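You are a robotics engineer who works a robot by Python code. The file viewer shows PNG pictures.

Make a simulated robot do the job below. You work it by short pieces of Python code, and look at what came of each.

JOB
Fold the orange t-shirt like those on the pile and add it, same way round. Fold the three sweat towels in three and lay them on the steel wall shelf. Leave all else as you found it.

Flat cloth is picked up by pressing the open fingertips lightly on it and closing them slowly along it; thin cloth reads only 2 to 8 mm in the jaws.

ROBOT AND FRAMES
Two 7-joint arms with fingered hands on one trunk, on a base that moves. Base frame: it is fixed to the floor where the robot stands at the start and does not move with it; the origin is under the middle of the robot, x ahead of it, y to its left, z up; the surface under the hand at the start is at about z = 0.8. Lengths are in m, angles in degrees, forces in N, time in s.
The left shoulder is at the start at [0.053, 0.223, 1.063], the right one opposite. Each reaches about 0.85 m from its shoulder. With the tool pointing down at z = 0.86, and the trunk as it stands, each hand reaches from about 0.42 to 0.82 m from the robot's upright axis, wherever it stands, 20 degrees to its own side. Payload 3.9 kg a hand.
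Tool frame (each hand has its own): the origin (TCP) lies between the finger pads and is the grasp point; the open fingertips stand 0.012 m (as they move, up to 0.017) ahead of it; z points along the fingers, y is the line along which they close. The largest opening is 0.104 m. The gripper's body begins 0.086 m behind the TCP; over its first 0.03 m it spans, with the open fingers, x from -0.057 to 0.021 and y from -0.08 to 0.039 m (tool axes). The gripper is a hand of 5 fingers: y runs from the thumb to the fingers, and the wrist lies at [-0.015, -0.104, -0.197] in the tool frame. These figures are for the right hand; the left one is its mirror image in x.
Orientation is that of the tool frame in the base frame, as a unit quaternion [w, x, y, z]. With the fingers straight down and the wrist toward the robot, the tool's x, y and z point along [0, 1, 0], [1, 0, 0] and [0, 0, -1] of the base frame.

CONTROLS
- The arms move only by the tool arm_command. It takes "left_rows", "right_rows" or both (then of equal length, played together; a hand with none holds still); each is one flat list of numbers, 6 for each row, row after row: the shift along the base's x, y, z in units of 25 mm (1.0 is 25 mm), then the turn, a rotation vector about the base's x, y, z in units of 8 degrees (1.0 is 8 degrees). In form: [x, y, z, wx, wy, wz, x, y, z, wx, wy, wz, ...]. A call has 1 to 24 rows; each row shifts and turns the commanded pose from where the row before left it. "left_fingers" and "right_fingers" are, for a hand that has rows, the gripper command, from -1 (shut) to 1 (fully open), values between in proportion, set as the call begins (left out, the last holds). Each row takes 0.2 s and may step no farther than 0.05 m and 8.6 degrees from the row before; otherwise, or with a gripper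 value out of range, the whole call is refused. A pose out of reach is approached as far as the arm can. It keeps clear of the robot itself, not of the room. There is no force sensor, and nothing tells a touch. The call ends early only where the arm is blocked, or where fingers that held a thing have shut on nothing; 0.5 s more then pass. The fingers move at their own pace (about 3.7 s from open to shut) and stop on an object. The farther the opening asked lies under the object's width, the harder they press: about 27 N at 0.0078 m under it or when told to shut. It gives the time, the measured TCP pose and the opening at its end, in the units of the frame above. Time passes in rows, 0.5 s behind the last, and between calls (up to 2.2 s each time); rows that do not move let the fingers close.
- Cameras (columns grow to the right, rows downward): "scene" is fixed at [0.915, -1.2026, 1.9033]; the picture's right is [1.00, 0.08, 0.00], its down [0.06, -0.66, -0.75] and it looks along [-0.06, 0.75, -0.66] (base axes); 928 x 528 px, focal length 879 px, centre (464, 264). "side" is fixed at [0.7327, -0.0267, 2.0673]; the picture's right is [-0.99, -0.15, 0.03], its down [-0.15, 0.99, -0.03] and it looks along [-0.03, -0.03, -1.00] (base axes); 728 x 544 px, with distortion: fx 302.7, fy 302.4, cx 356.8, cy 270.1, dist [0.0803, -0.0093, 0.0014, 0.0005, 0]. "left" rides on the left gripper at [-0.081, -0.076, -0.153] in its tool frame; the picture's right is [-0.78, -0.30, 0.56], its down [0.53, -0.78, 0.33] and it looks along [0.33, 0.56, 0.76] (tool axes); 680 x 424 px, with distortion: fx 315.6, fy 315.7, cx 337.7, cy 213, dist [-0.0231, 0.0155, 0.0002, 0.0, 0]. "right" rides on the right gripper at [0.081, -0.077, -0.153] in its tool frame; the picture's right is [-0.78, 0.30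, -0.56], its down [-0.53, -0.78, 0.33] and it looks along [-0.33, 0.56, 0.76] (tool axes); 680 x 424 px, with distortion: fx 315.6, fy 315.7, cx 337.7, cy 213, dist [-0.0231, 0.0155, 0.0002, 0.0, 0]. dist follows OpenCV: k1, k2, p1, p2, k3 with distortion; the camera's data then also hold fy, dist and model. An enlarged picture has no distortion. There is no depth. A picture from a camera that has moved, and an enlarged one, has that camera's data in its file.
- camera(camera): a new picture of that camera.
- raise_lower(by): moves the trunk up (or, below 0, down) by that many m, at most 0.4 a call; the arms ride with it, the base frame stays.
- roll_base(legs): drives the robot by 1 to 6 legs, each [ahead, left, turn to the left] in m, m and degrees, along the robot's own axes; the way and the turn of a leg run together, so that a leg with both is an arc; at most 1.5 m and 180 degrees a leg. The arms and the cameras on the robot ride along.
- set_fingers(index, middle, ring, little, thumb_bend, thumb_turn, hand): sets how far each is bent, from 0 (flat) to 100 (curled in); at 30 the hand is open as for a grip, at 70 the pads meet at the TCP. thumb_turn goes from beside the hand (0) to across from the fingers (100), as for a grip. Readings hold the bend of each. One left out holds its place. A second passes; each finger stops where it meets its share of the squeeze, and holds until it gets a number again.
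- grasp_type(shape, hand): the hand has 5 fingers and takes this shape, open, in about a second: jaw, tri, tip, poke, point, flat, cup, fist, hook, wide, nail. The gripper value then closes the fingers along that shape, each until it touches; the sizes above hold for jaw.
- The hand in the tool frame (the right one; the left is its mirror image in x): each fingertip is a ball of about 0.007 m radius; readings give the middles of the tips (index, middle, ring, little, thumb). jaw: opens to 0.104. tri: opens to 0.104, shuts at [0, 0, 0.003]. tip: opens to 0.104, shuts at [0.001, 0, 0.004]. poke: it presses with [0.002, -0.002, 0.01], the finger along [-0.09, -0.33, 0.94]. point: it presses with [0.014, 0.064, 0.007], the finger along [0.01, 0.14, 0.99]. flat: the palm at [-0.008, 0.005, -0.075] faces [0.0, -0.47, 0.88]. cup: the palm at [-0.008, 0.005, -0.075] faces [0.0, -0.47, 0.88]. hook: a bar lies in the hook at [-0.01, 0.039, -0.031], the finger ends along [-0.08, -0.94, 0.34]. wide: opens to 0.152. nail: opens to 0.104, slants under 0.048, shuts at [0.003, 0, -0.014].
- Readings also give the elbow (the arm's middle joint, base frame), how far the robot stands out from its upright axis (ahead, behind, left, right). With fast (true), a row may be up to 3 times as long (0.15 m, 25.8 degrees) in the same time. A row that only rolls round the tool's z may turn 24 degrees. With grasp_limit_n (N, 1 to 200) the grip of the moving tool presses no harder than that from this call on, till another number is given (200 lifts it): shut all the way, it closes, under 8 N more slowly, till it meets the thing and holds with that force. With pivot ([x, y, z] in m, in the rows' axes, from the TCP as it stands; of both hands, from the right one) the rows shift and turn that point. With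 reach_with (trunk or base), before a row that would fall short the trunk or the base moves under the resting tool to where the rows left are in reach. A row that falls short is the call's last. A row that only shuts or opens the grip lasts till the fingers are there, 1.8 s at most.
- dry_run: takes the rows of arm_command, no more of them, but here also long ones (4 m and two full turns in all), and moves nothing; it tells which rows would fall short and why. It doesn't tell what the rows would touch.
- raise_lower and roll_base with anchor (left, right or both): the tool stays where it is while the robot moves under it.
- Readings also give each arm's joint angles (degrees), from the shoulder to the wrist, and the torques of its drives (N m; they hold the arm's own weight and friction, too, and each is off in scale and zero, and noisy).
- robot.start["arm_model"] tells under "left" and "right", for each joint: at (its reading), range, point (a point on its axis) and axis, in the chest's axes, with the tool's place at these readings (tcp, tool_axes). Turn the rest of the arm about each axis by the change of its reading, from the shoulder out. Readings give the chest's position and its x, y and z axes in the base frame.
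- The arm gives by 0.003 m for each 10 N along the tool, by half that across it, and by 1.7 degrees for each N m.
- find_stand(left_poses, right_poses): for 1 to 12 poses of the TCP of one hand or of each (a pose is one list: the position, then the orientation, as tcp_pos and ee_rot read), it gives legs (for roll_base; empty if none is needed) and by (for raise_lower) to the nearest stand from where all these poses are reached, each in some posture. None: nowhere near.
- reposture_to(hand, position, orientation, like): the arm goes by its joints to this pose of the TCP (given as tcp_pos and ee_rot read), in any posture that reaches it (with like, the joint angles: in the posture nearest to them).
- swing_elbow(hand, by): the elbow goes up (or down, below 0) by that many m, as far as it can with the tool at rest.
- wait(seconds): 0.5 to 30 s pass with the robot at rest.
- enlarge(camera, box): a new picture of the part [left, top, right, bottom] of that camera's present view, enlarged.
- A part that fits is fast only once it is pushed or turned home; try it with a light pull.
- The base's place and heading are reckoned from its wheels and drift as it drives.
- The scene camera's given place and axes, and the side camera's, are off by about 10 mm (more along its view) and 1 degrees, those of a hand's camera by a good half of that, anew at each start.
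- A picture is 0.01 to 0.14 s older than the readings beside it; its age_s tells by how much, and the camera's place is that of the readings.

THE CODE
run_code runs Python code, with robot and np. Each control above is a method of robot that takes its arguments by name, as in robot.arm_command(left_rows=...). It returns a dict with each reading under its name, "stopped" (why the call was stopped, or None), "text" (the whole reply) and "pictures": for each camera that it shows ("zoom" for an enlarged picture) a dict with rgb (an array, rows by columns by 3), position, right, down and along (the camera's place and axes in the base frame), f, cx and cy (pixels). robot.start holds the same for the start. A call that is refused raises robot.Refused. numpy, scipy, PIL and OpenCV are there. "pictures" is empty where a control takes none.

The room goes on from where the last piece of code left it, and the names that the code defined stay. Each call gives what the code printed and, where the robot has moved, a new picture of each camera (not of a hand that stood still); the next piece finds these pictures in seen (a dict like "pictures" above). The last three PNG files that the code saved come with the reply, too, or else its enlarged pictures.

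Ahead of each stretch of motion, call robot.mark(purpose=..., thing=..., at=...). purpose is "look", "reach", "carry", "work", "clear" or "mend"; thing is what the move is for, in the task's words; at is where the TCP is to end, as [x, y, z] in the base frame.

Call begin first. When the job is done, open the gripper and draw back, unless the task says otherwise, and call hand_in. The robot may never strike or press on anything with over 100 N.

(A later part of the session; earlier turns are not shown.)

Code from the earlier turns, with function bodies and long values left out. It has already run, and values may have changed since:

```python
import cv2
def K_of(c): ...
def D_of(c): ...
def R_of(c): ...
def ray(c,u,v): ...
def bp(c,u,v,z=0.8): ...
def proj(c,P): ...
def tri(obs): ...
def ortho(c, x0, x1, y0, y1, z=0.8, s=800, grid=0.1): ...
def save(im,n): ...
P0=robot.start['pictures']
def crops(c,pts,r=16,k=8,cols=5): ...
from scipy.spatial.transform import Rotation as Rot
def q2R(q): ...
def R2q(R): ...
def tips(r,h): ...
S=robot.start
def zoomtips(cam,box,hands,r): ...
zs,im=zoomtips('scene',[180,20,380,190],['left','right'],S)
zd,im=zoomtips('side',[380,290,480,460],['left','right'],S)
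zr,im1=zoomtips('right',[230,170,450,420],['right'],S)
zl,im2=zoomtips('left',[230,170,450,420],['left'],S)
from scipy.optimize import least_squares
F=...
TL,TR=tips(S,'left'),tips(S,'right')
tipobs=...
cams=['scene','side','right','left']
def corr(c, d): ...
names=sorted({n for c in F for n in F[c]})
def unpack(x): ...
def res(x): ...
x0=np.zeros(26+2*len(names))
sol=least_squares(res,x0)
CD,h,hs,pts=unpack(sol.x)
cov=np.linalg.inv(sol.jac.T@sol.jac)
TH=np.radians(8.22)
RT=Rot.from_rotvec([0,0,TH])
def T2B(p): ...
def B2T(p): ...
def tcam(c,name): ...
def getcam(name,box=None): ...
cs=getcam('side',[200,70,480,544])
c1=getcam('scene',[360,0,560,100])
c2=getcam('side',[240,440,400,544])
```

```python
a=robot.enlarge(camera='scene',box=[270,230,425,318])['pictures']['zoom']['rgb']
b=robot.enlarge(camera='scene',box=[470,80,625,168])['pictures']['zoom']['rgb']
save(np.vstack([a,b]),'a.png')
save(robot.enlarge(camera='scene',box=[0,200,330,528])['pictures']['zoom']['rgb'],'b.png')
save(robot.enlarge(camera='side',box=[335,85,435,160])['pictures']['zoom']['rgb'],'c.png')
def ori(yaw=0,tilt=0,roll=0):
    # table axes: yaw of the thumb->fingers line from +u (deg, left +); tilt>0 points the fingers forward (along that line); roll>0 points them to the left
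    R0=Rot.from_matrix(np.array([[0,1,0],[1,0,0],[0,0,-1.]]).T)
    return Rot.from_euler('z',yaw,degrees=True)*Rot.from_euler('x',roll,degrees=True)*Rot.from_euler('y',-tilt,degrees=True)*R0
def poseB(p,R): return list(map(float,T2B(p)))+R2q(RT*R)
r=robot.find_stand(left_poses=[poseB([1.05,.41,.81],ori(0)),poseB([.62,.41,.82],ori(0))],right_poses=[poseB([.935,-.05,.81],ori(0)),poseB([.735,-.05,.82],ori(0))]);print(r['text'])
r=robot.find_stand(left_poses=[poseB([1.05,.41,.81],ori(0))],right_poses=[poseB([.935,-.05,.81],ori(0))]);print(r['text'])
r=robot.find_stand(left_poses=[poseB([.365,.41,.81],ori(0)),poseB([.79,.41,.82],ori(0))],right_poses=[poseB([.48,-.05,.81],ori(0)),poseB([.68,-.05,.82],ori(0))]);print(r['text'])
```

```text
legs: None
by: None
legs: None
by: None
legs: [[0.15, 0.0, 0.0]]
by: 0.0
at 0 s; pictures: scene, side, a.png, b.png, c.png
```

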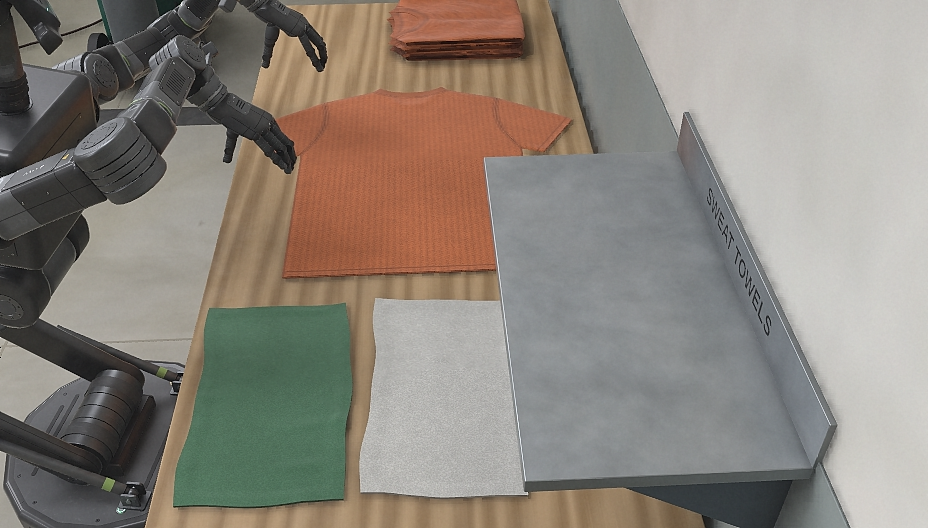

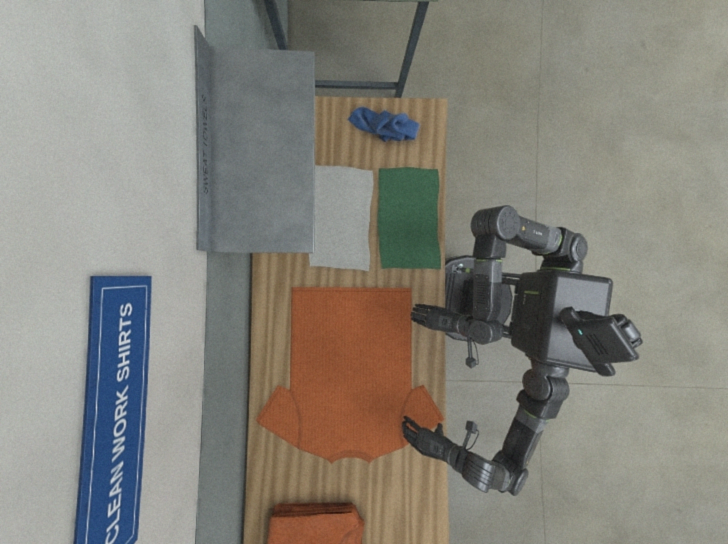

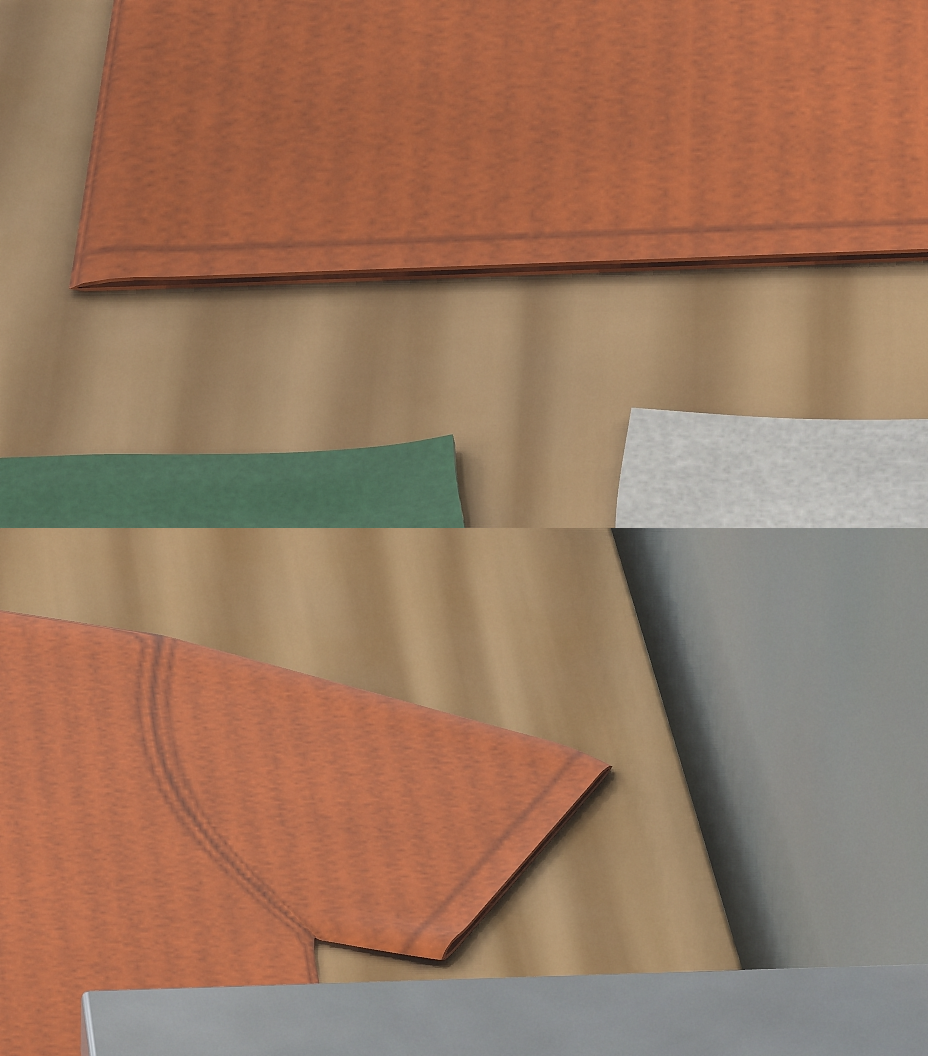

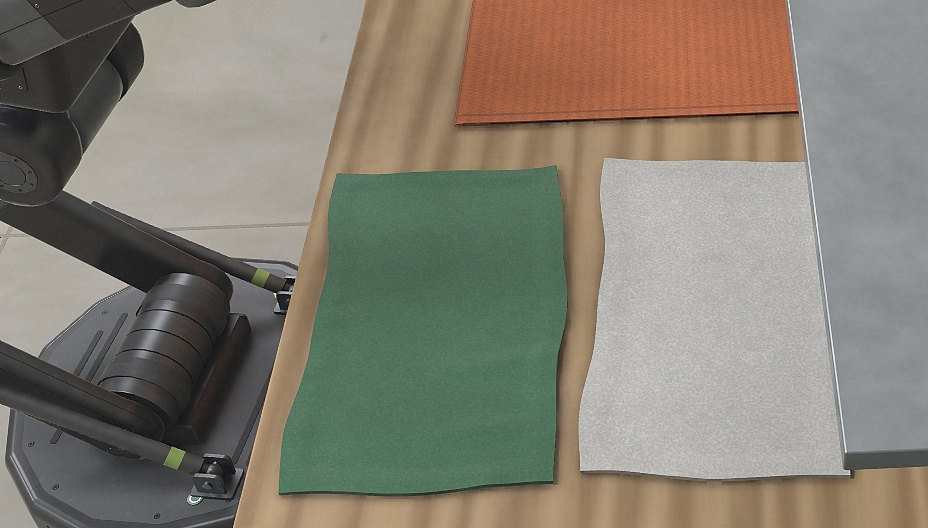

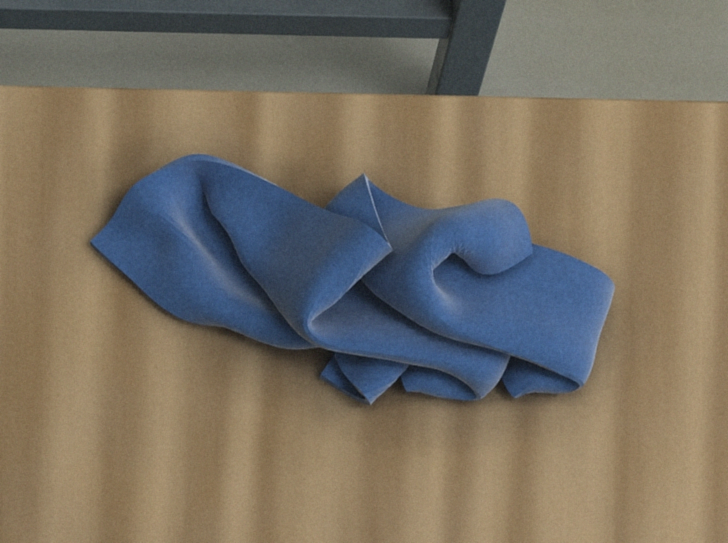

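```python
AM=robot.start['arm_model']
def rodr(a,t):
    K=np.array([[0,-a[2],a[1]],[a[2],0,-a[0]],[-a[1],a[0],0]]);return np.eye(3)+np.sin(t)*K+(1-np.cos(t))*K@K
MOD={h:dict(at=np.radians(AM[h]['at']),rng=np.radians(AM[h]['range']),P=np.array(AM[h]['point']),A=np.array(AM[h]['axis'])/np.linalg.norm(AM[h]['axis'],axis=1)[:,None],tcp=np.array(AM[h]['tcp']),R=Rot.from_matrix(np.array(AM[h]['tool_axes']).T).as_matrix()) for h in AM}
def fk(h,q):
    m=MOD[h];R=np.eye(3);t=np.zeros(3);Ps=[];As=[]
    for i in range(7):
        Ps.append(R@m['P'][i]+t);As.append(R@m['A'][i])
        Ri=rodr(m['A'][i],q[i]-m['at'][i]);t=t+R@(m['P'][i]-Ri@m['P'][i]);R=R@Ri
    return R@m['tcp']+t,R@m['R'],np.array(Ps),np.array(As)
def ik(h,p,R,q0,iters=60,center=0.05):
    m=MOD[h];q=np.array(q0,float);lo=m['rng'][:,0]+.03;hi=m['rng'][:,1]-.03;mid=(lo+hi)/2;half=(hi-lo)/2
    for it in range(iters):
        pp,RR,Ps,As=fk(h,q)
        e=np.r_[p-pp,0.3*Rot.from_matrix(R@RR.T).as_rotvec()]
        if np.linalg.norm(e)<2e-4 and it>3: break
        J=np.vstack([np.cross(As,pp-Ps).T,0.3*As.T])
        W=np.ones(7)
        for _ in range(3):
            Jw=J*W;Ji=Jw.T@np.linalg.inv(Jw@Jw.T+1e-4*np.eye(6))
            dq=Ji@e+W*((np.eye(7)-Ji@Jw)@(-center*((q-mid)/half)**5))*(it<iters-10)
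            bad=((q<=lo+1e-6)&(dq<0))|((q>=hi-1e-6)&(dq>0))
            if not (bad&(W>0)).any():break
            W[bad]=0
        s=np.abs(dq).max()
        if s>.25:dq*=.25/s
        q=np.clip(q+dq,lo,hi)
    return q,np.linalg.norm(e)
def chestT(stand,dz=0,pitch=8.7,dx=0):
    # stand: u,v,heading in table axes
    Rz=Rot.from_euler('z',stand[2],degrees=True)
    return np.array([stand[0],stand[1],0])+Rz.apply([0.015+dx,0.0035,1.0687+dz]),(Rz*Rot.from_euler('y',pitch,degrees=True)).as_matrix()
def ikT(h,ch,p,R,q0,**k):
    c,Rc=ch;q,e=ik(h,Rc.T@(np.array(p)-c),Rc.T@R.as_matrix(),q0,**k)
    Ps=fk(h,q)[2]@Rc.T+c
    return q,e,Ps
def trace(h,ch,way,q0,n=6,verbose=True):
    q=np.array(q0);c,Rc=ch;p0,R0,_,_=fk(h,q);p0=Rc@p0+c;R0=Rot.from_matrix(Rc@R0);worst=0
    for p,R in way:
        p=np.array(p,float);rv=(R*R0.inv()).as_rotvec();em=0
        for s in np.linspace(0,1,n+1)[1:]:
            q,e,Ps=ikT(h,ch,p0+(p-p0)*s,Rot.from_rotvec(rv*s)*R0,q,iters=30);em=max(em,e)
        if verbose: print(h[0],p.round(3),'err %.3f/%.3f'%(e,em),np.degrees(q).round(0),'elb',Ps[3].round(2))
        p0,R0=p,R;worst=max(worst,em)
    return q,worst
for h in('left','right'):
    m=MOD[h];print(np.linalg.norm(m['P'][3]-m['P'][1]),np.linalg.norm(m['P'][5]-m['P'][3]),m['R'].T@(m['P'][5]-m['tcp']),m['R'].T@m['A'][6])
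for st in [(0.15,0.17,0),(0.2,0.17,0),(0.25,0.17,0)]:
    print(st);ch=chestT(st)
    trace('left',ch,[([.365,.41,.81],ori(0)),([.79,.41,.82],ori(0)),([1.04,.41,.81],ori(0)),([1.04,.41,.81],ori(0,15)),([1.04,.41,.81],ori(0,30))],MOD['left']['at'])
    trace('right',ch,[([.48,-.05,.81],ori(0)),([.68,-.05,.82],ori(0)),([.935,-.05,.81],ori(0))],MOD['right']['at'])
sc=tcam(P0['scene'],'scene')
for uv in [(88,230),(45,310),(97,95),(95,135),(130,495),(178,385)]:
    o,d=ray(sc,*uv);print(uv,[(o+d*(y-o[1])/d[1]).round(3) for y in(-.12,0,.12)])
```

```text
0.3281776500616701 0.30304082233256957 [ 0.01499288 -0.10450313 -0.19724224] [-2.31324013e-05 -6.01829672e-01 -7.98624471e-01]
0.3282610089547645 0.3031587867768309 [-0.01492132 -0.10447975 -0.19727044] [6.88636036e-05 6.01841332e-01 7.98615681e-01]
(0.15, 0.17, 0)
l [0.365 0.41  0.81 ] err 0.137/0.137 [   0.   13.   35.  142.   45. -113.   -5.] elb [0.17 0.48 0.75]
l [0.79 0.41 0.82] err 0.000/0.087 [ 54.  20. -18.  87.  21. -89.  16.] elb [0.44 0.5  0.86]
l [1.04 0.41 0.81] err 0.099/0.099 [ 86.   6. -34.  18.  27. -52.   6.] elb [0.53 0.42 1.01]
l [1.04 0.41 0.81] err 0.072/0.093 [ 88.  11. -94.  18.  80. -27.  16.] elb [0.52 0.44 1.  ]
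l [1.04 0.41 0.81] err 0.031/0.060 [  87.    7. -108.   10.   92.   -8.   16.] elb [0.52 0.42 0.99]
r [ 0.48 -0.05  0.81] err 0.053/0.053 [ 101.   69. -107.  142. -134.   72.  -99.] elb [ 0.34 -0.35  1.06]
r [ 0.68 -0.05  0.82] err 0.000/0.026 [  98.   56.  -98.  114. -128.   66. -111.] elb [ 0.4  -0.31  1.06]
r [ 0.935 -0.05   0.81 ] err 0.000/0.000 [  94.    9.  -90.   16.  -97.   48. -170.] elb [ 0.53 -0.08  1.03]
(0.2, 0.17, 0)
l [0.365 0.41  0.81 ] err 0.150/0.150 [-29. -16.  70. 142.  77. -93. -47.] elb [0.06 0.33 0.8 ]
l [0.79 0.41 0.82] err 0.000/0.124 [ 48.  26. -20. 100.  25. -93.  22.] elb [0.46 0.53 0.85]
l [1.04 0.41 0.81] err 0.052/0.052 [ 86.   7. -35.  18.  30. -54.   5.] elb [0.58 0.42 1.01]
l [1.04 0.41 0.81] err 0.016/0.045 [ 90.  11. -89.  18.  78. -30.  13.] elb [0.57 0.44 1.01]
l [1.04 0.41 0.81] err 0.000/0.004 [ 86.  19. -90.  35.  35. -18.  57.] elb [0.56 0.48 0.99]
r [ 0.48 -0.05  0.81] err 0.094/0.094 [ 101.   72. -109.  142. -130.   70. -103.] elb [ 0.37 -0.36  1.06]
r [ 0.68 -0.05  0.82] err 0.000/0.067 [  97.   61.  -97.  125. -131.   70. -107.] elb [ 0.43 -0.33  1.05]
r [ 0.935 -0.05   0.81 ] err 0.000/0.000 [  95.   27.  -94.   54. -110.   51. -145.] elb [ 0.55 -0.18  1.04]
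(0.25, 0.17, 0)
l [0.365 0.41  0.81 ] err 0.135/0.141 [-64. -21.  59. 142. 100. -66. -67.] elb [0.01 0.29 0.96]
l [0.79 0.41 0.82] err 0.000/0.163 [ 41.  26. -15. 112.  24. -99.  23.] elb [0.48 0.54 0.83]
l [1.04 0.41 0.81] err 0.010/0.010 [ 88.   5. -26.  11.  26. -53.  -0.] elb [0.63 0.41 1.02]
l [1.04 0.41 0.81] err 0.000/0.000 [ 70.  14. -27.  48.  22. -51.  12.] elb [0.59 0.47 0.92]
l [1.04 0.41 0.81] err 0.000/0.000 [ 59.  17. -26.  60.  12. -38.  21.] elb [0.56 0.48 0.88]
r [ 0.48 -0.05  0.81] err 0.134/0.134 [ 102.   81. -113.  142. -127.   62. -112.] elb [ 0.37 -0.37  1.06]
r [ 0.68 -0.05  0.82] err 0.000/0.108 [  97.   65.  -99.  136. -134.   73. -102.] elb [ 0.46 -0.34  1.06]
r [ 0.935 -0.05   0.81 ] err 0.000/0.000 [  96.   36.  -96.   73. -116.   54. -133.] elb [ 0.58 -0.23  1.05]
(88, 230) [array([ 0.158, -0.12 ,  0.962]), array([0.101, 0.   , 0.87 ]), array([0.044, 0.12 , 0.777])]
(45, 310) [array([ 0.031, -0.12 ,  0.781]), array([-0.039,  0.   ,  0.67 ]), array([-0.109,  0.12 ,  0.56 ])]
(97, 95) [array([ 0.242, -0.12 ,  1.22 ]), array([0.193, 0.   , 1.153]), array([0.144, 0.12 , 1.086])]
(95, 135) [array([ 0.22, -0.12,  1.15]), array([0.169, 0.   , 1.076]), array([0.118, 0.12 , 1.002])]
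(130, 495) [array([ 0.043, -0.12 ,  0.202]), array([-0.025,  0.   ,  0.035]), array([-0.094,  0.12 , -0.133])]
(178, 385) [array([ 0.226, -0.12 ,  0.563]), array([0.176, 0.   , 0.431]), array([0.125, 0.12 , 0.299])]
at 0 s; pictures: none, as the robot has not moved
```

```python
ST={'r':robot.start}
OFF=np.zeros(3)  # drift: true table coords = rot(OFF[2]) * reckoned + OFF[:2]
def toTrue(p): return Rot.from_euler('z',OFF[2],degrees=True).apply(B2T(p))+np.array([OFF[0],OFF[1],0])
def toBase(p): return T2B(Rot.from_euler('z',-OFF[2],degrees=True).apply(np.array(p,float)-np.array([OFF[0],OFF[1],0])))
def RtoTrue(R): return Rot.from_euler('z',OFF[2],degrees=True)*RT.inv()*R
def RtoBase(R): return RT*Rot.from_euler('z',-OFF[2],degrees=True)*R
def meas(h,r=None):
    r=r or ST['r'];return toTrue(r[h+'_tcp_pos']),RtoTrue(q2R(r[h+'_ee_rot']))
CMD={h:(np.array(S[h+'_tcp_pos']),q2R(S[h+'_ee_rot'])) for h in('left','right')}  # commanded pose, base frame
def cmd(h): return toTrue(CMD[h][0]),RtoTrue(CMD[h][1])
def rows_of(h,poses,start=None):
    p0,R0=start or CMD[h];out=[]
    for p,R in poses:
        pb,Rb=toBase(p),RtoBase(R)
        out+=list((pb-p0)/0.025)+list(np.degrees((Rb*R0.inv()).as_rotvec())/8);p0,R0=pb,Rb
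    return [float(x) for x in out],(p0,R0)
def dry(left=None,right=None):
    kw={}
    if left: kw['left_rows']=rows_of('left',left)[0]
    if right: kw['right_rows']=rows_of('right',right)[0]
    r=robot.dry_run(**kw);print(r['text']);return r
r=dry(left=[([.37,.435,.87],ori(0)),([.37,.435,.82],ori(0)),([.57,.435,.93],ori(0)),([.77,.435,.83],ori(0)),([.77,.435,.83],ori(0,-20))],right=[([.495,-.055,.87],ori(0)),([.495,-.055,.82],ori(0)),([.58,-.055,.87],ori(0)),([.64,-.055,.83],ori(0)),([.64,-.055,.83],ori(0,-20))])
print(r.keys())
for st in [(0,0,-8.5),(0,.08,-8.5),(0.03,.05,0),(0.0,.12,0),(0.03,.08,8),(0.06,0.0,0)]:
    print(st);ch=chestT(st)
    trace('left',ch,[([.37,.435,.82],ori(0)),([.57,.435,.93],ori(0)),([.77,.435,.83],ori(0)),([.77,.435,.83],ori(0,-20))],MOD['left']['at'])
    trace('right',ch,[([.495,-.055,.82],ori(0)),([.64,-.055,.83],ori(0,-20))],MOD['right']['at'])
```

```text
left hand would fall short: row 5 (row 5: the arm is stretched; short by 0.001 m and 18.0 degrees; no clear posture reaches the last pose from here; it does with the base 0.1 m ahead and 0.0 to the left and the trunk moved by -0.15; with reach_with the robot looks for a place from which the rows are in reach)
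left fingertips at the last pose, as now bent (base frame): [[0.753, 0.541, 0.809], [0.751, 0.558, 0.808], [0.751, 0.575, 0.811], [0.752, 0.591, 0.83], [0.643, 0.531, 0.85]]
right fingertips at the last pose, as now bent (base frame): [[0.692, 0.05, 0.809], [0.695, 0.033, 0.807], [0.699, 0.016, 0.811], [0.706, 0.002, 0.83], [0.585, 0.028, 0.849]]
dict_keys(['stopped', 'text', 'left hand would fall short', 'left fingertips at the last pose, as now bent (base frame)', 'right fingertips at the last pose, as now bent (base frame)', 'pictures'])
(0, 0, -8.5)
l [0.37  0.435 0.82 ] err 0.000/0.000 [-16.  38.  55. 131.  58. -92.   1.] elb [0.02 0.44 0.83]
l [0.57  0.435 0.93 ] err 0.000/0.000 [ 44.  76. -13.  96.  69. -78.  17.] elb [0.2  0.52 1.01]
l [0.77  0.435 0.83 ] err 0.000/0.000 [ 85.  36. -31.  21.  50. -59. -18.] elb [0.38 0.36 1.02]
l [0.77  0.435 0.83 ] err 0.060/0.060 [ 90.  33. -37.  18.  43. -78. -15.] elb [0.39 0.34 1.04]
r [ 0.495 -0.055  0.82 ] err 0.000/0.000 [ 108.   17. -109.  108. -125.   70.  -87.] elb [ 0.32 -0.35  1.11]
r [ 0.64  -0.055  0.83 ] err 0.000/0.000 [ 100.   -6.  -99.   37.  -92.   72. -144.] elb [ 0.35 -0.22  1.07]
(0, 0.08, -8.5)
l [0.37  0.435 0.82 ] err 0.000/0.000 [-17.  41.  44. 142.  51. -92.  18.] elb [0.03 0.53 0.84]
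l [0.57  0.435 0.93 ] err 0.000/0.000 [ 51.  67. -17. 105.  61. -88.  28.] elb [0.23 0.58 0.98]
l [0.77  0.435 0.83 ] err 0.000/0.000 [ 76.  37. -34.  43.  46. -65.   1.] elb [0.37 0.44 0.98]
l [0.77  0.435 0.83 ] err 0.040/0.040 [ 96.  23. -41.   4.  44. -73. -13.] elb [0.41 0.36 1.06]
r [ 0.495 -0.055  0.82 ] err 0.000/0.000 [ 107.   31. -109.  113. -127.   67.  -94.] elb [ 0.28 -0.34  1.1 ]
r [ 0.64  -0.055  0.83 ] err 0.000/0.000 [ 101.    6. -100.   47.  -91.   71. -147.] elb [ 0.34 -0.21  1.07]
(0.03, 0.05, 0)
l [0.37  0.435 0.82 ] err 0.000/0.000 [-13.  46.  36. 139.  54. -89.  16.] elb [0.02 0.52 0.86]
l [0.57  0.435 0.93 ] err 0.000/0.000 [ 58.  58. -22. 103.  58. -90.  22.] elb [0.23 0.55 0.96]
l [0.77  0.435 0.83 ] err 0.000/0.000 [ 80.  28. -37.  38.  47. -64.  -3.] elb [0.37 0.42 0.99]
l [0.77  0.435 0.83 ] err 0.045/0.045 [ 91.  21. -45.  18.  48. -77.  -8.] elb [0.39 0.38 1.04]
r [ 0.495 -0.055  0.82 ] err 0.000/0.000 [ 109.   38. -111.  125. -130.   74.  -83.] elb [ 0.35 -0.36  1.11]
r [ 0.64  -0.055  0.83 ] err 0.000/0.000 [ 105.   22. -103.   71.  -94.   71. -129.] elb [ 0.39 -0.28  1.09]
(0.0, 0.12, 0)
l [0.37  0.435 0.82 ] err 0.001/0.001 [ -0.  63.  10. 142.  48. -83.  42.] elb [0.05 0.64 0.92]
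l [0.57  0.435 0.93 ] err 0.000/0.000 [ 66.  48. -31. 101.  52. -94.  29.] elb [0.25 0.58 0.96]
l [0.77  0.435 0.83 ] err 0.000/0.000 [ 86.  18. -42.  27.  45. -59.  -0.] elb [0.36 0.44 1.01]
l [0.77  0.435 0.83 ] err 0.061/0.061 [ 96.  10. -52.   4.  51. -71.  -7.] elb [0.38 0.38 1.06]
r [ 0.495 -0.055  0.82 ] err 0.000/0.000 [ 108.   50. -110.  122. -130.   67.  -96.] elb [ 0.28 -0.34  1.09]
r [ 0.64  -0.055  0.83 ] err 0.000/0.000 [ 103.   27. -102.   63.  -93.   70. -141.] elb [ 0.35 -0.23  1.08]
(0.03, 0.08, 8)
l [0.37  0.435 0.82 ] err 0.000/0.000 [  6.  61.   5. 139.  51. -81.  33.] elb [0.02 0.6  0.91]
l [0.57  0.435 0.93 ] err 0.000/0.000 [ 68.  43. -32.  99.  52. -93.  23.] elb [0.24 0.55 0.95]
l [0.77  0.435 0.83 ] err 0.000/0.000 [ 91.   9. -41.  12.  49. -55. -11.] elb [0.37 0.39 1.04]
l [0.77  0.435 0.83 ] err 0.066/0.066 [ 92.  10. -58.  18.  56. -74.  -3.] elb [0.37 0.4  1.04]
r [ 0.495 -0.055  0.82 ] err 0.000/0.000 [ 110.   55. -113.  133. -133.   76.  -85.] elb [ 0.35 -0.36  1.09]
r [ 0.64  -0.055  0.83 ] err 0.000/0.000 [ 106.   39. -104.   83.  -97.   71. -127.] elb [ 0.4  -0.29  1.09]
(0.06, 0.0, 0)
l [0.37  0.435 0.82 ] err 0.000/0.000 [-16.  39.  50. 136.  60. -91.   2.] elb [0.02 0.44 0.84]
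l [0.57  0.435 0.93 ] err 0.000/0.000 [ 50.  69. -16. 103.  66. -84.  18.] elb [0.21 0.53 0.98]
l [0.77  0.435 0.83 ] err 0.000/0.000 [ 76.  36. -34.  45.  50. -66.  -6.] elb [0.37 0.41 0.97]
l [0.77  0.435 0.83 ] err 0.033/0.033 [ 91.  25. -42.  18.  47. -78. -14.] elb [0.41 0.35 1.04]
r [ 0.495 -0.055  0.82 ] err 0.000/0.000 [ 111.   27. -112.  127. -128.   79.  -72.] elb [ 0.41 -0.36  1.12]
r [ 0.64  -0.055  0.83 ] err 0.000/0.000 [ 106.   19. -104.   77.  -95.   72. -120.] elb [ 0.43 -0.31  1.1 ]
at 0 s; pictures: scene, side
```

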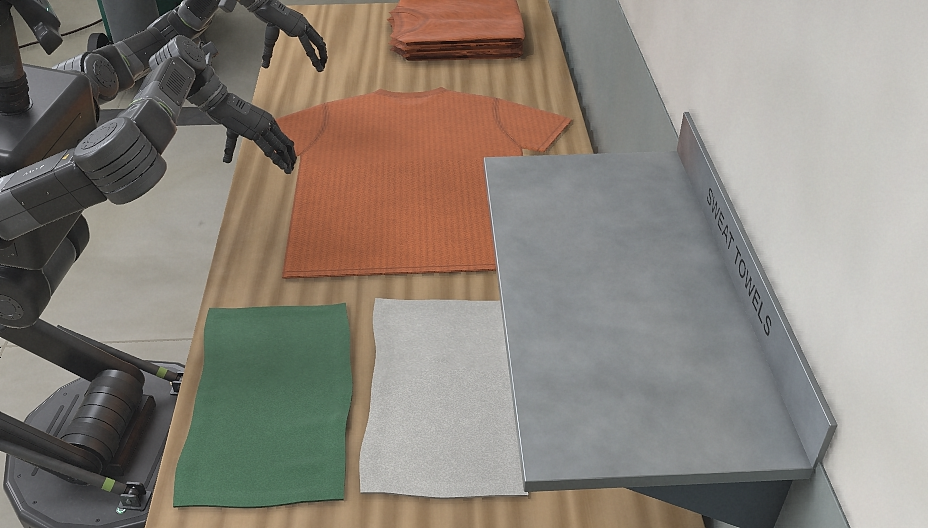

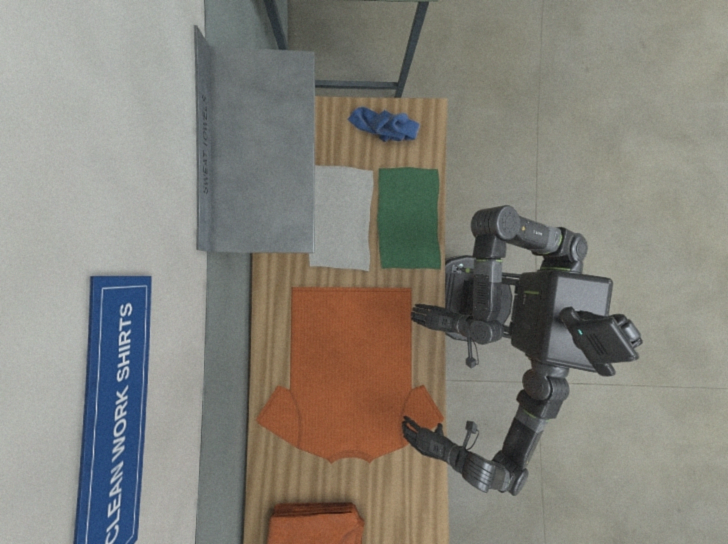

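```python
from scipy.interpolate import PchipInterpolator
def spline(h,way,n,ease=True,start=None,knots=None):
    p0,R0=start or cmd(h)
    P=np.array([p0]+[w[0] for w in way],float);Rs=[R0]+[w[1] for w in way]
    rv=np.array([(R*R0.inv()).as_rotvec() for R in Rs])
    if knots is None:
        d=np.linalg.norm(np.diff(P,axis=0),axis=1)+0.25*np.linalg.norm(np.diff(rv,axis=0),axis=1)+1e-6
        s=np.r_[0,np.cumsum(d)]/d.sum()
    else: s=np.array(knots,float)
    t=np.arange(1,n+1)/n
    if ease: t=0.45*t+0.55*(0.5-0.5*np.cos(np.pi*t))
    PP=PchipInterpolator(s,P)(t);RV=PchipInterpolator(s,rv)(t)
    return [(p,Rot.from_rotvec(r)*R0) for p,r in zip(PP,RV)]
def gv(w): return float(np.clip(2*w/0.104-1,-1,1))
def report(r,hands=('left','right')):
    print('t',r['time_s'],'stopped',r['stopped'],'base',r.get('robot x, y, heading'),'chest',r.get('chest position'))
    for h in hands:
        p,R=meas(h,r);pc,Rc=cmd(h)
        T=np.array([toTrue(t) for t in tips(r,h)])
        print(h[0],'tcp',p.round(4),'dev mm',((p-pc)*1000).round(1),'ang',np.degrees((R*Rc.inv()).as_rotvec()).round(1),'w',r[h+'_gripper_width'],'tipz',T[:,2].round(4),'elb',toTrue(r[h+'_elbow']).round(2),'\n   q',r[h+'_joint angles'],'tq',r[h+'_joint torques'])
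def sync(r):
    ST['r']=r
    for h in('left','right'): CMD[h]=(np.array(r[h+'_tcp_pos']),q2R(r[h+'_ee_rot']))
LOG=[]
def play(left=None,right=None,lw=None,rw=None,quiet=False,**kw):
    n=max(len(left or []),len(right or []))
    for i in range(0,n,24):
        a=dict(kw);new={}
        for h,ps,w in(('left',left,lw),('right',right,rw)):
            if ps:
                ps=list(ps)+[ps[-1]]*(n-len(ps))
                a[h+'_rows'],new[h]=rows_of(h,ps[i:i+24])
                if w is not None and i==0: a[h+'_fingers']=gv(w)
        r=robot.arm_command(**a);CMD.update(new);ST['r']=r;LOG.append(r['text'])
        extra=[k for k in r if k not in robot.start]
        if extra: print({k:r[k] for k in extra})
        if r['stopped']: print(r['text']);break
    if not quiet: report(r,[h for h,ps in(('left',left),('right',right)) if ps])
    return r
def mark(purpose,thing,p): robot.mark(purpose=purpose,thing=thing,at=[float(x) for x in toBase(p)])
mark('reach','near sleeve and hem corner of the orange t-shirt',[.375,.443,.818])
L=spline('left',[([.385,.42,.90],ori(-2)),([.375,.443,.835],ori(0))],12)
Rr=spline('right',[([.492,-.045,.90],ori(-2)),([.500,-.056,.835],ori(0))],12)
r=play(L,Rr,0.04,0.04)
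print(r['text'])
```

```text
{"left joints allow a turn about the tool's z of": [130.0, -130.0], "right joints allow a turn about the tool's z of": [310.0, -50.0]}
t 3.8 stopped None base [-0.0003, -0.0011, -0.3] chest [0.0145, 0.0019, 1.0679]
l tcp [0.3737 0.4425 0.8361] dev mm [-1.3 -0.5  1.1] ang [ 0.2 -0.   0.2] w 0.0393 tipz [0.832  0.8324 0.8365 0.8481 0.8336] elb [0.03 0.46 0.85] 
   q [-17.3, 42.5, 57.1, 129.7, 60.9, -92.3, 3.8] tq [0.37, 9.58, 6.82, 4.8, 0.01, 0.67, 0.11]
r tcp [ 0.499  -0.0564  0.8361] dev mm [-1.  -0.4  1.1] ang [-0.2  0.  -0.2] w 0.0393 tipz [0.8316 0.832  0.8366 0.848  0.8328] elb [ 0.32 -0.36  1.1 ] 
   q [107.2, 18.5, -104.5, 107.6, -124.1, 72.9, -89.9] tq [16.89, 1.83, 8.28, -1.32, -0.72, 0.1, -0.29]
time_s: 3.8
left_tcp_pos: [0.3066, 0.4914, 0.8361]
left_ee_rot: [-0.001, 0.653, 0.757, 0.001]
left_gripper_width: 0.0393
left_shape: jaw
left_bend: [55.0, 55.0, 54.0, 54.0, 56.0, 100.0]
left_fingertips: [[-0.0063, 0.0266, 0.0041], [0.0108, 0.0271, 0.0037], [0.0269, 0.028, -0.0003], [0.0416, 0.0297, -0.0119], [0.0, -0.0282, 0.0025]]
left_joint angles: [-17.3, 42.5, 57.1, 129.7, 60.9, -92.3, 3.8]
left_joint torques: [0.37, 9.58, 6.82, 4.8, 0.01, 0.67, 0.11]
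left_elbow: [-0.038, 0.457, 0.851]
right_tcp_pos: [0.5019, 0.0155, 0.8361]
right_ee_rot: [0.001, 0.656, 0.755, -0.001]
right_gripper_width: 0.0393
right_shape: jaw
right_bend: [55.0, 55.0, 54.0, 54.0, 56.0, 100.0]
right_fingertips: [[0.006, 0.027, 0.0045], [-0.0113, 0.0277, 0.0041], [-0.0268, 0.0278, -0.0004], [-0.0415, 0.0293, -0.0118], [-0.0001, -0.0279, 0.0033]]
right_joint angles: [107.2, 18.5, -104.5, 107.6, -124.1, 72.9, -89.9]
right_joint torques: [16.89, 1.83, 8.28, -1.32, -0.72, 0.1, -0.29]
right_elbow: [0.368, -0.308, 1.104]
left joints allow a turn about the tool's z of: [130.0, -130.0]
right joints allow a turn about the tool's z of: [310.0, -50.0]
trunk travel left (down, up): [-0.186, 0.205]
robot x, y, heading: [-0.0003, -0.0011, -0.3]
stands out: [0.57, 0.42, 0.56, 0.37]
chest position: [0.0145, 0.0019, 1.0679]
chest axes: [[0.9884, -0.0003, -0.1519], [0.0, 1.0, -0.0017], [0.1519, 0.0017, 0.9884]]
at 4 s; pictures: scene, right, left, side
```

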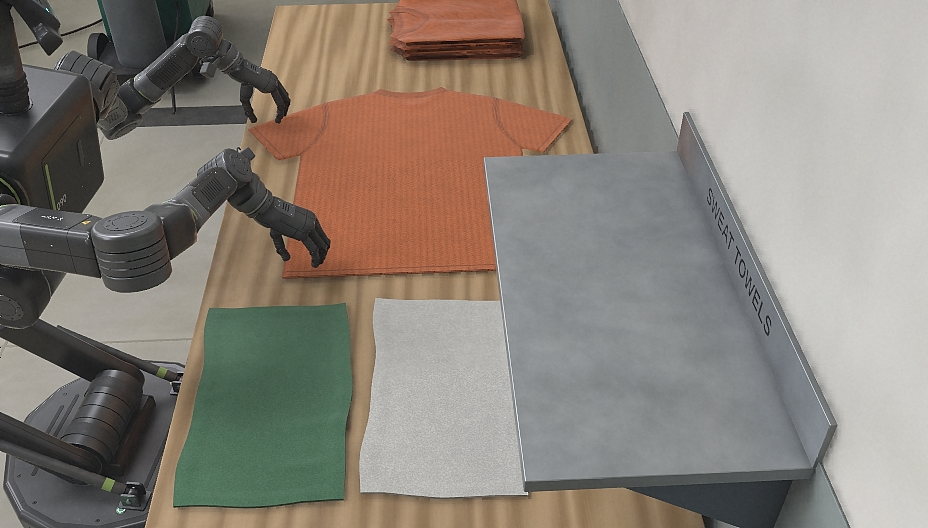

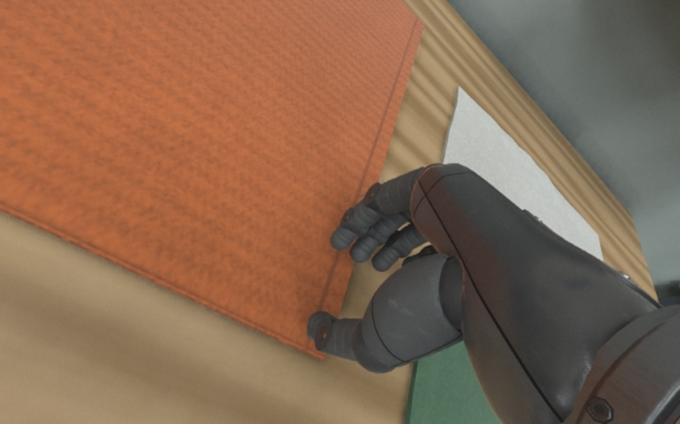

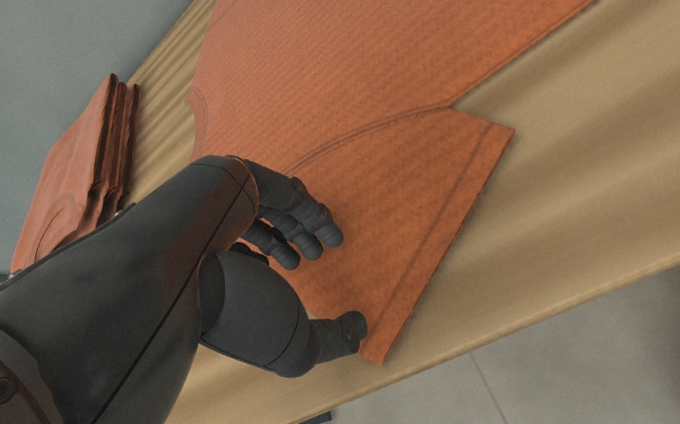

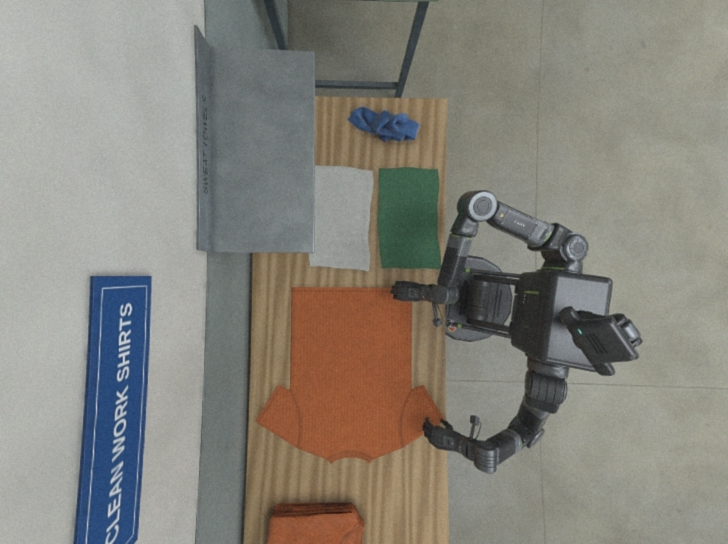

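```python
def hcam(name,c=None):
    c=c or seen[name];c2=corr(c,CD[name]);c2['position']=toTrue(c2['position'])
    for k in('right','down','along'): c2[k]=RtoTrue(Rot.identity()).apply(c2[k])
    return c2
cl,cr=hcam('left'),hcam('right')
save(np.vstack([crops(cl,{'slNi':(515,128),'pitN':(451,105),'slNo':(381,364)}),crops(cr,{'hemN':(323,360),'hemF':(424,25),'gy2':(458,86)})]),'a.png')
l0,r0=tcam(P0['left'],'left'),tcam(P0['right'],'right')
print(tri([(l0,*F['left']['slNi']),(cl,514.5,128)]),tri([(l0,*F['left']['pitN']),(cl,451,105)]),tri([(r0,*F['right']['hemN']),(cr,323,359)]))
def over(im,box,s,P,col=(0,255,255),r=0.007):
    for p in P: cv2.circle(im,(int((box[3]-p[1])*s),int((box[1]-p[0])*s)),max(2,int(r*s)),col,1)
    return im
def tipsT(h,r=None): return np.array([toTrue(t) for t in tips(r or ST['r'],h)])
b1=(0.28,0.53,0.3,0.55);b2=(0.4,0.65,-0.15,0.1)
save(np.hstack([over(ortho(cl,*b1,z=.805,s=2400,grid=.05),b1,2400,tipsT('left'))[:598,:598],over(ortho(cr,*b2,z=.805,s=2400,grid=.05),b2,2400,tipsT('right'))[:598,:598]]),'b.png')
```

```text
(array([0.41485053, 0.31569881, 0.80236161]), [0.00025507594248261263, 0.0002550759424825515]) (array([0.4602278 , 0.33387894, 0.79984688]), [0.0005988860170022732, 0.0005988860170023038]) (array([ 0.4604361 , -0.07521604,  0.81234414]), [9.452072576297918e-05, 9.45207257629568e-05])
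at 4 s; pictures: a.png, b.png
```

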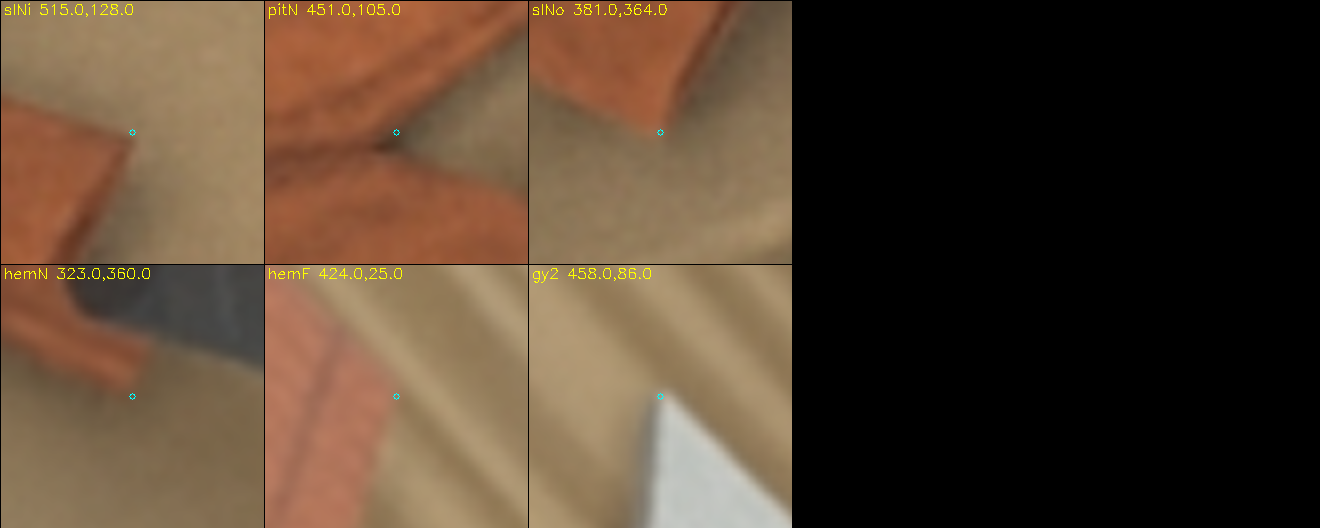

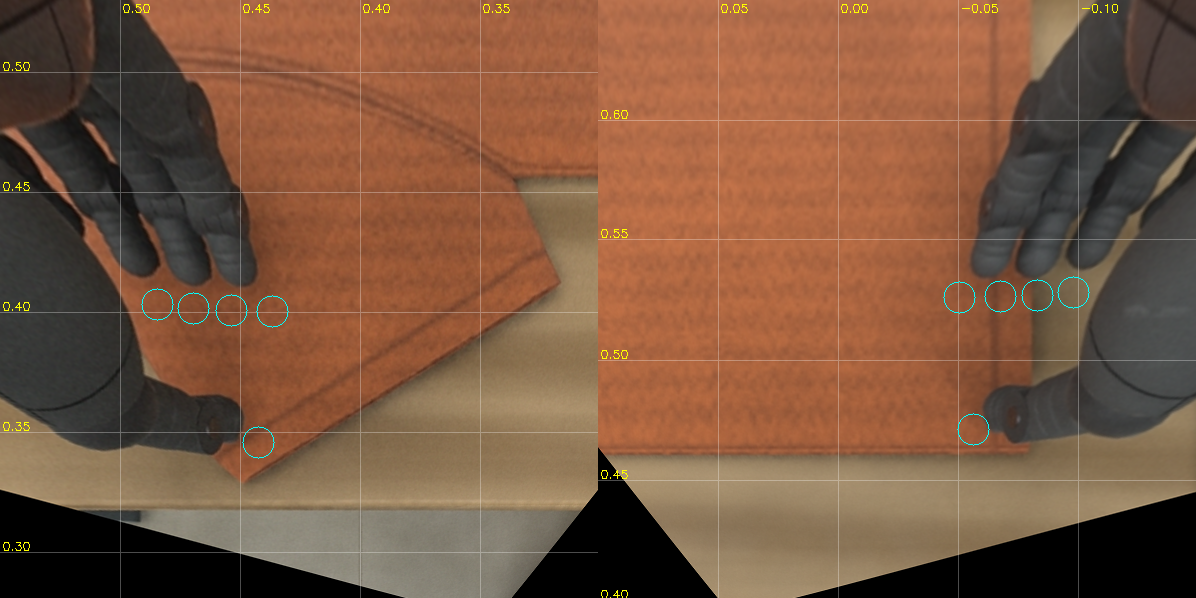

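```python
for h in('left','right'): CMD[h]=(np.array(ST['r'][h+'_tcp_pos']),CMD[h][1])
pl=np.array([.375,.443,.817]);pr=np.array([.500,-.055,.817])
r=play(spline('left',[(pl,ori(0))],4),spline('right',[(pr,ori(0))],4))
```

```text
{"left joints allow a turn about the tool's z of": [150.0, -60.0], "right joints allow a turn about the tool's z of": [310.0, -50.0]}
t 5.1 stopped None base [-0.0003, -0.0011, -0.3] chest [0.0145, 0.0018, 1.0679]
l tcp [0.3753 0.4423 0.8173] dev mm [ 0.3 -0.7  0.3] ang [ 0.2 -0.   0.2] w 0.0393 tipz [0.8132 0.8136 0.8177 0.8293 0.8148] elb [0.02 0.45 0.84] 
   q [-18.0, 40.4, 54.9, 129.0, 58.7, -89.6, 2.3] tq [0.84, 9.31, 6.38, 4.68, -0.05, 0.71, 0.09]
r tcp [ 0.5    -0.0554  0.8167] dev mm [ 0.  -0.4 -0.3] ang [-0.2  0.  -0.2] w 0.0393 tipz [0.8122 0.8126 0.8172 0.8286 0.8134] elb [ 0.32 -0.35  1.09] 
   q [105.1, 17.9, -105.9, 106.8, -126.6, 71.9, -88.8] tq [16.81, 2.35, 8.05, -1.09, -0.84, 0.03, -0.25]
at 5 s; pictures: scene, right, left, side
```

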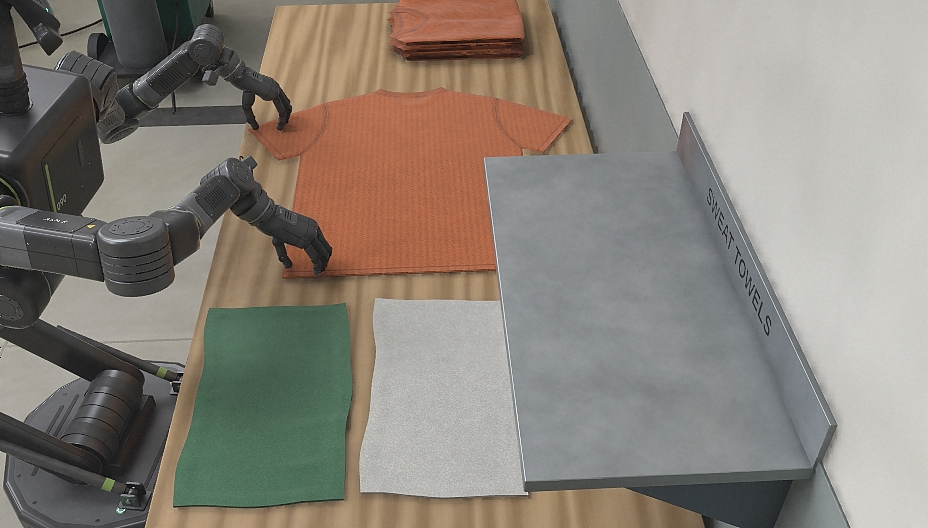

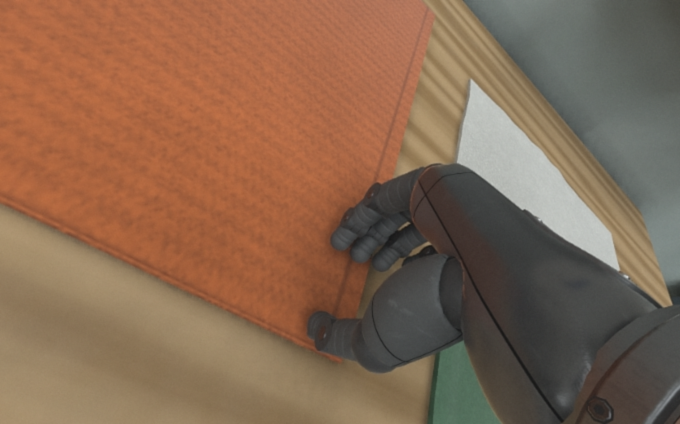

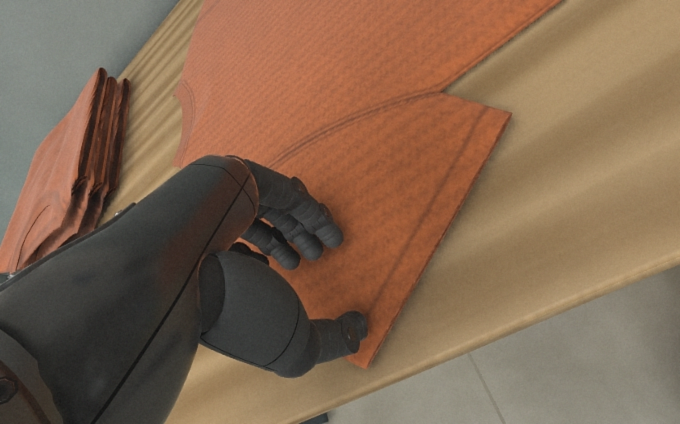

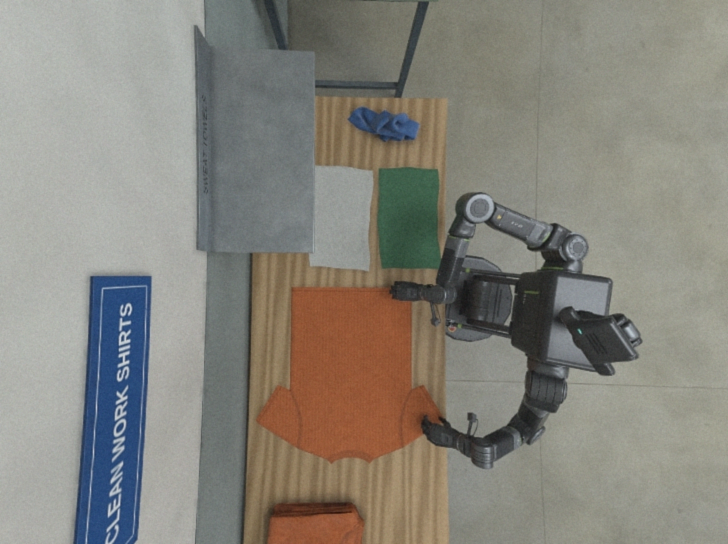

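```python
pl[2]=pr[2]=.813
r=play(spline('left',[(pl,ori(0))],2),spline('right',[(pr,ori(0))],2))
print(r['left_fingertips'],r['right_fingertips'])
```

```text
{"left joints allow a turn about the tool's z of": [150.0, -60.0], "right joints allow a turn about the tool's z of": [310.0, -50.0]}
t 6.0 stopped None base [-0.0003, -0.0011, -0.3] chest [0.0144, 0.0017, 1.0679]
l tcp [0.3755 0.4429 0.8139] dev mm [ 0.5 -0.1  0.9] ang [ 0.2 -0.   0.2] w 0.0395 tipz [0.8098 0.8102 0.8143 0.8259 0.8114] elb [0.02 0.45 0.84] 
   q [-18.1, 40.0, 54.6, 128.8, 58.3, -89.0, 1.8] tq [-0.42, 8.26, 6.72, 5.08, -0.05, 0.48, 0.09]
r tcp [ 0.5    -0.0558  0.8135] dev mm [-0.  -0.8  0.5] ang [-0.2  0.  -0.2] w 0.0393 tipz [0.809  0.8094 0.814  0.8254 0.8102] elb [ 0.32 -0.35  1.09] 
   q [104.8, 17.9, -106.1, 106.7, -127.1, 71.8, -88.6] tq [16.33, 1.21, 7.04, -0.94, -0.57, 0.16, -0.29]
[[-0.0063, 0.0266, 0.0041], [0.0108, 0.0271, 0.0037], [0.0269, 0.028, -0.0003], [0.0416, 0.0297, -0.0119], [0.0, -0.0282, 0.0025]] [[0.006, 0.027, 0.0045], [-0.0113, 0.0277, 0.0041], [-0.0268, 0.0278, -0.0004], [-0.0415, 0.0293, -0.0118], [-0.0001, -0.0279, 0.0033]]
at 6 s; pictures: scene, right, left, side
```

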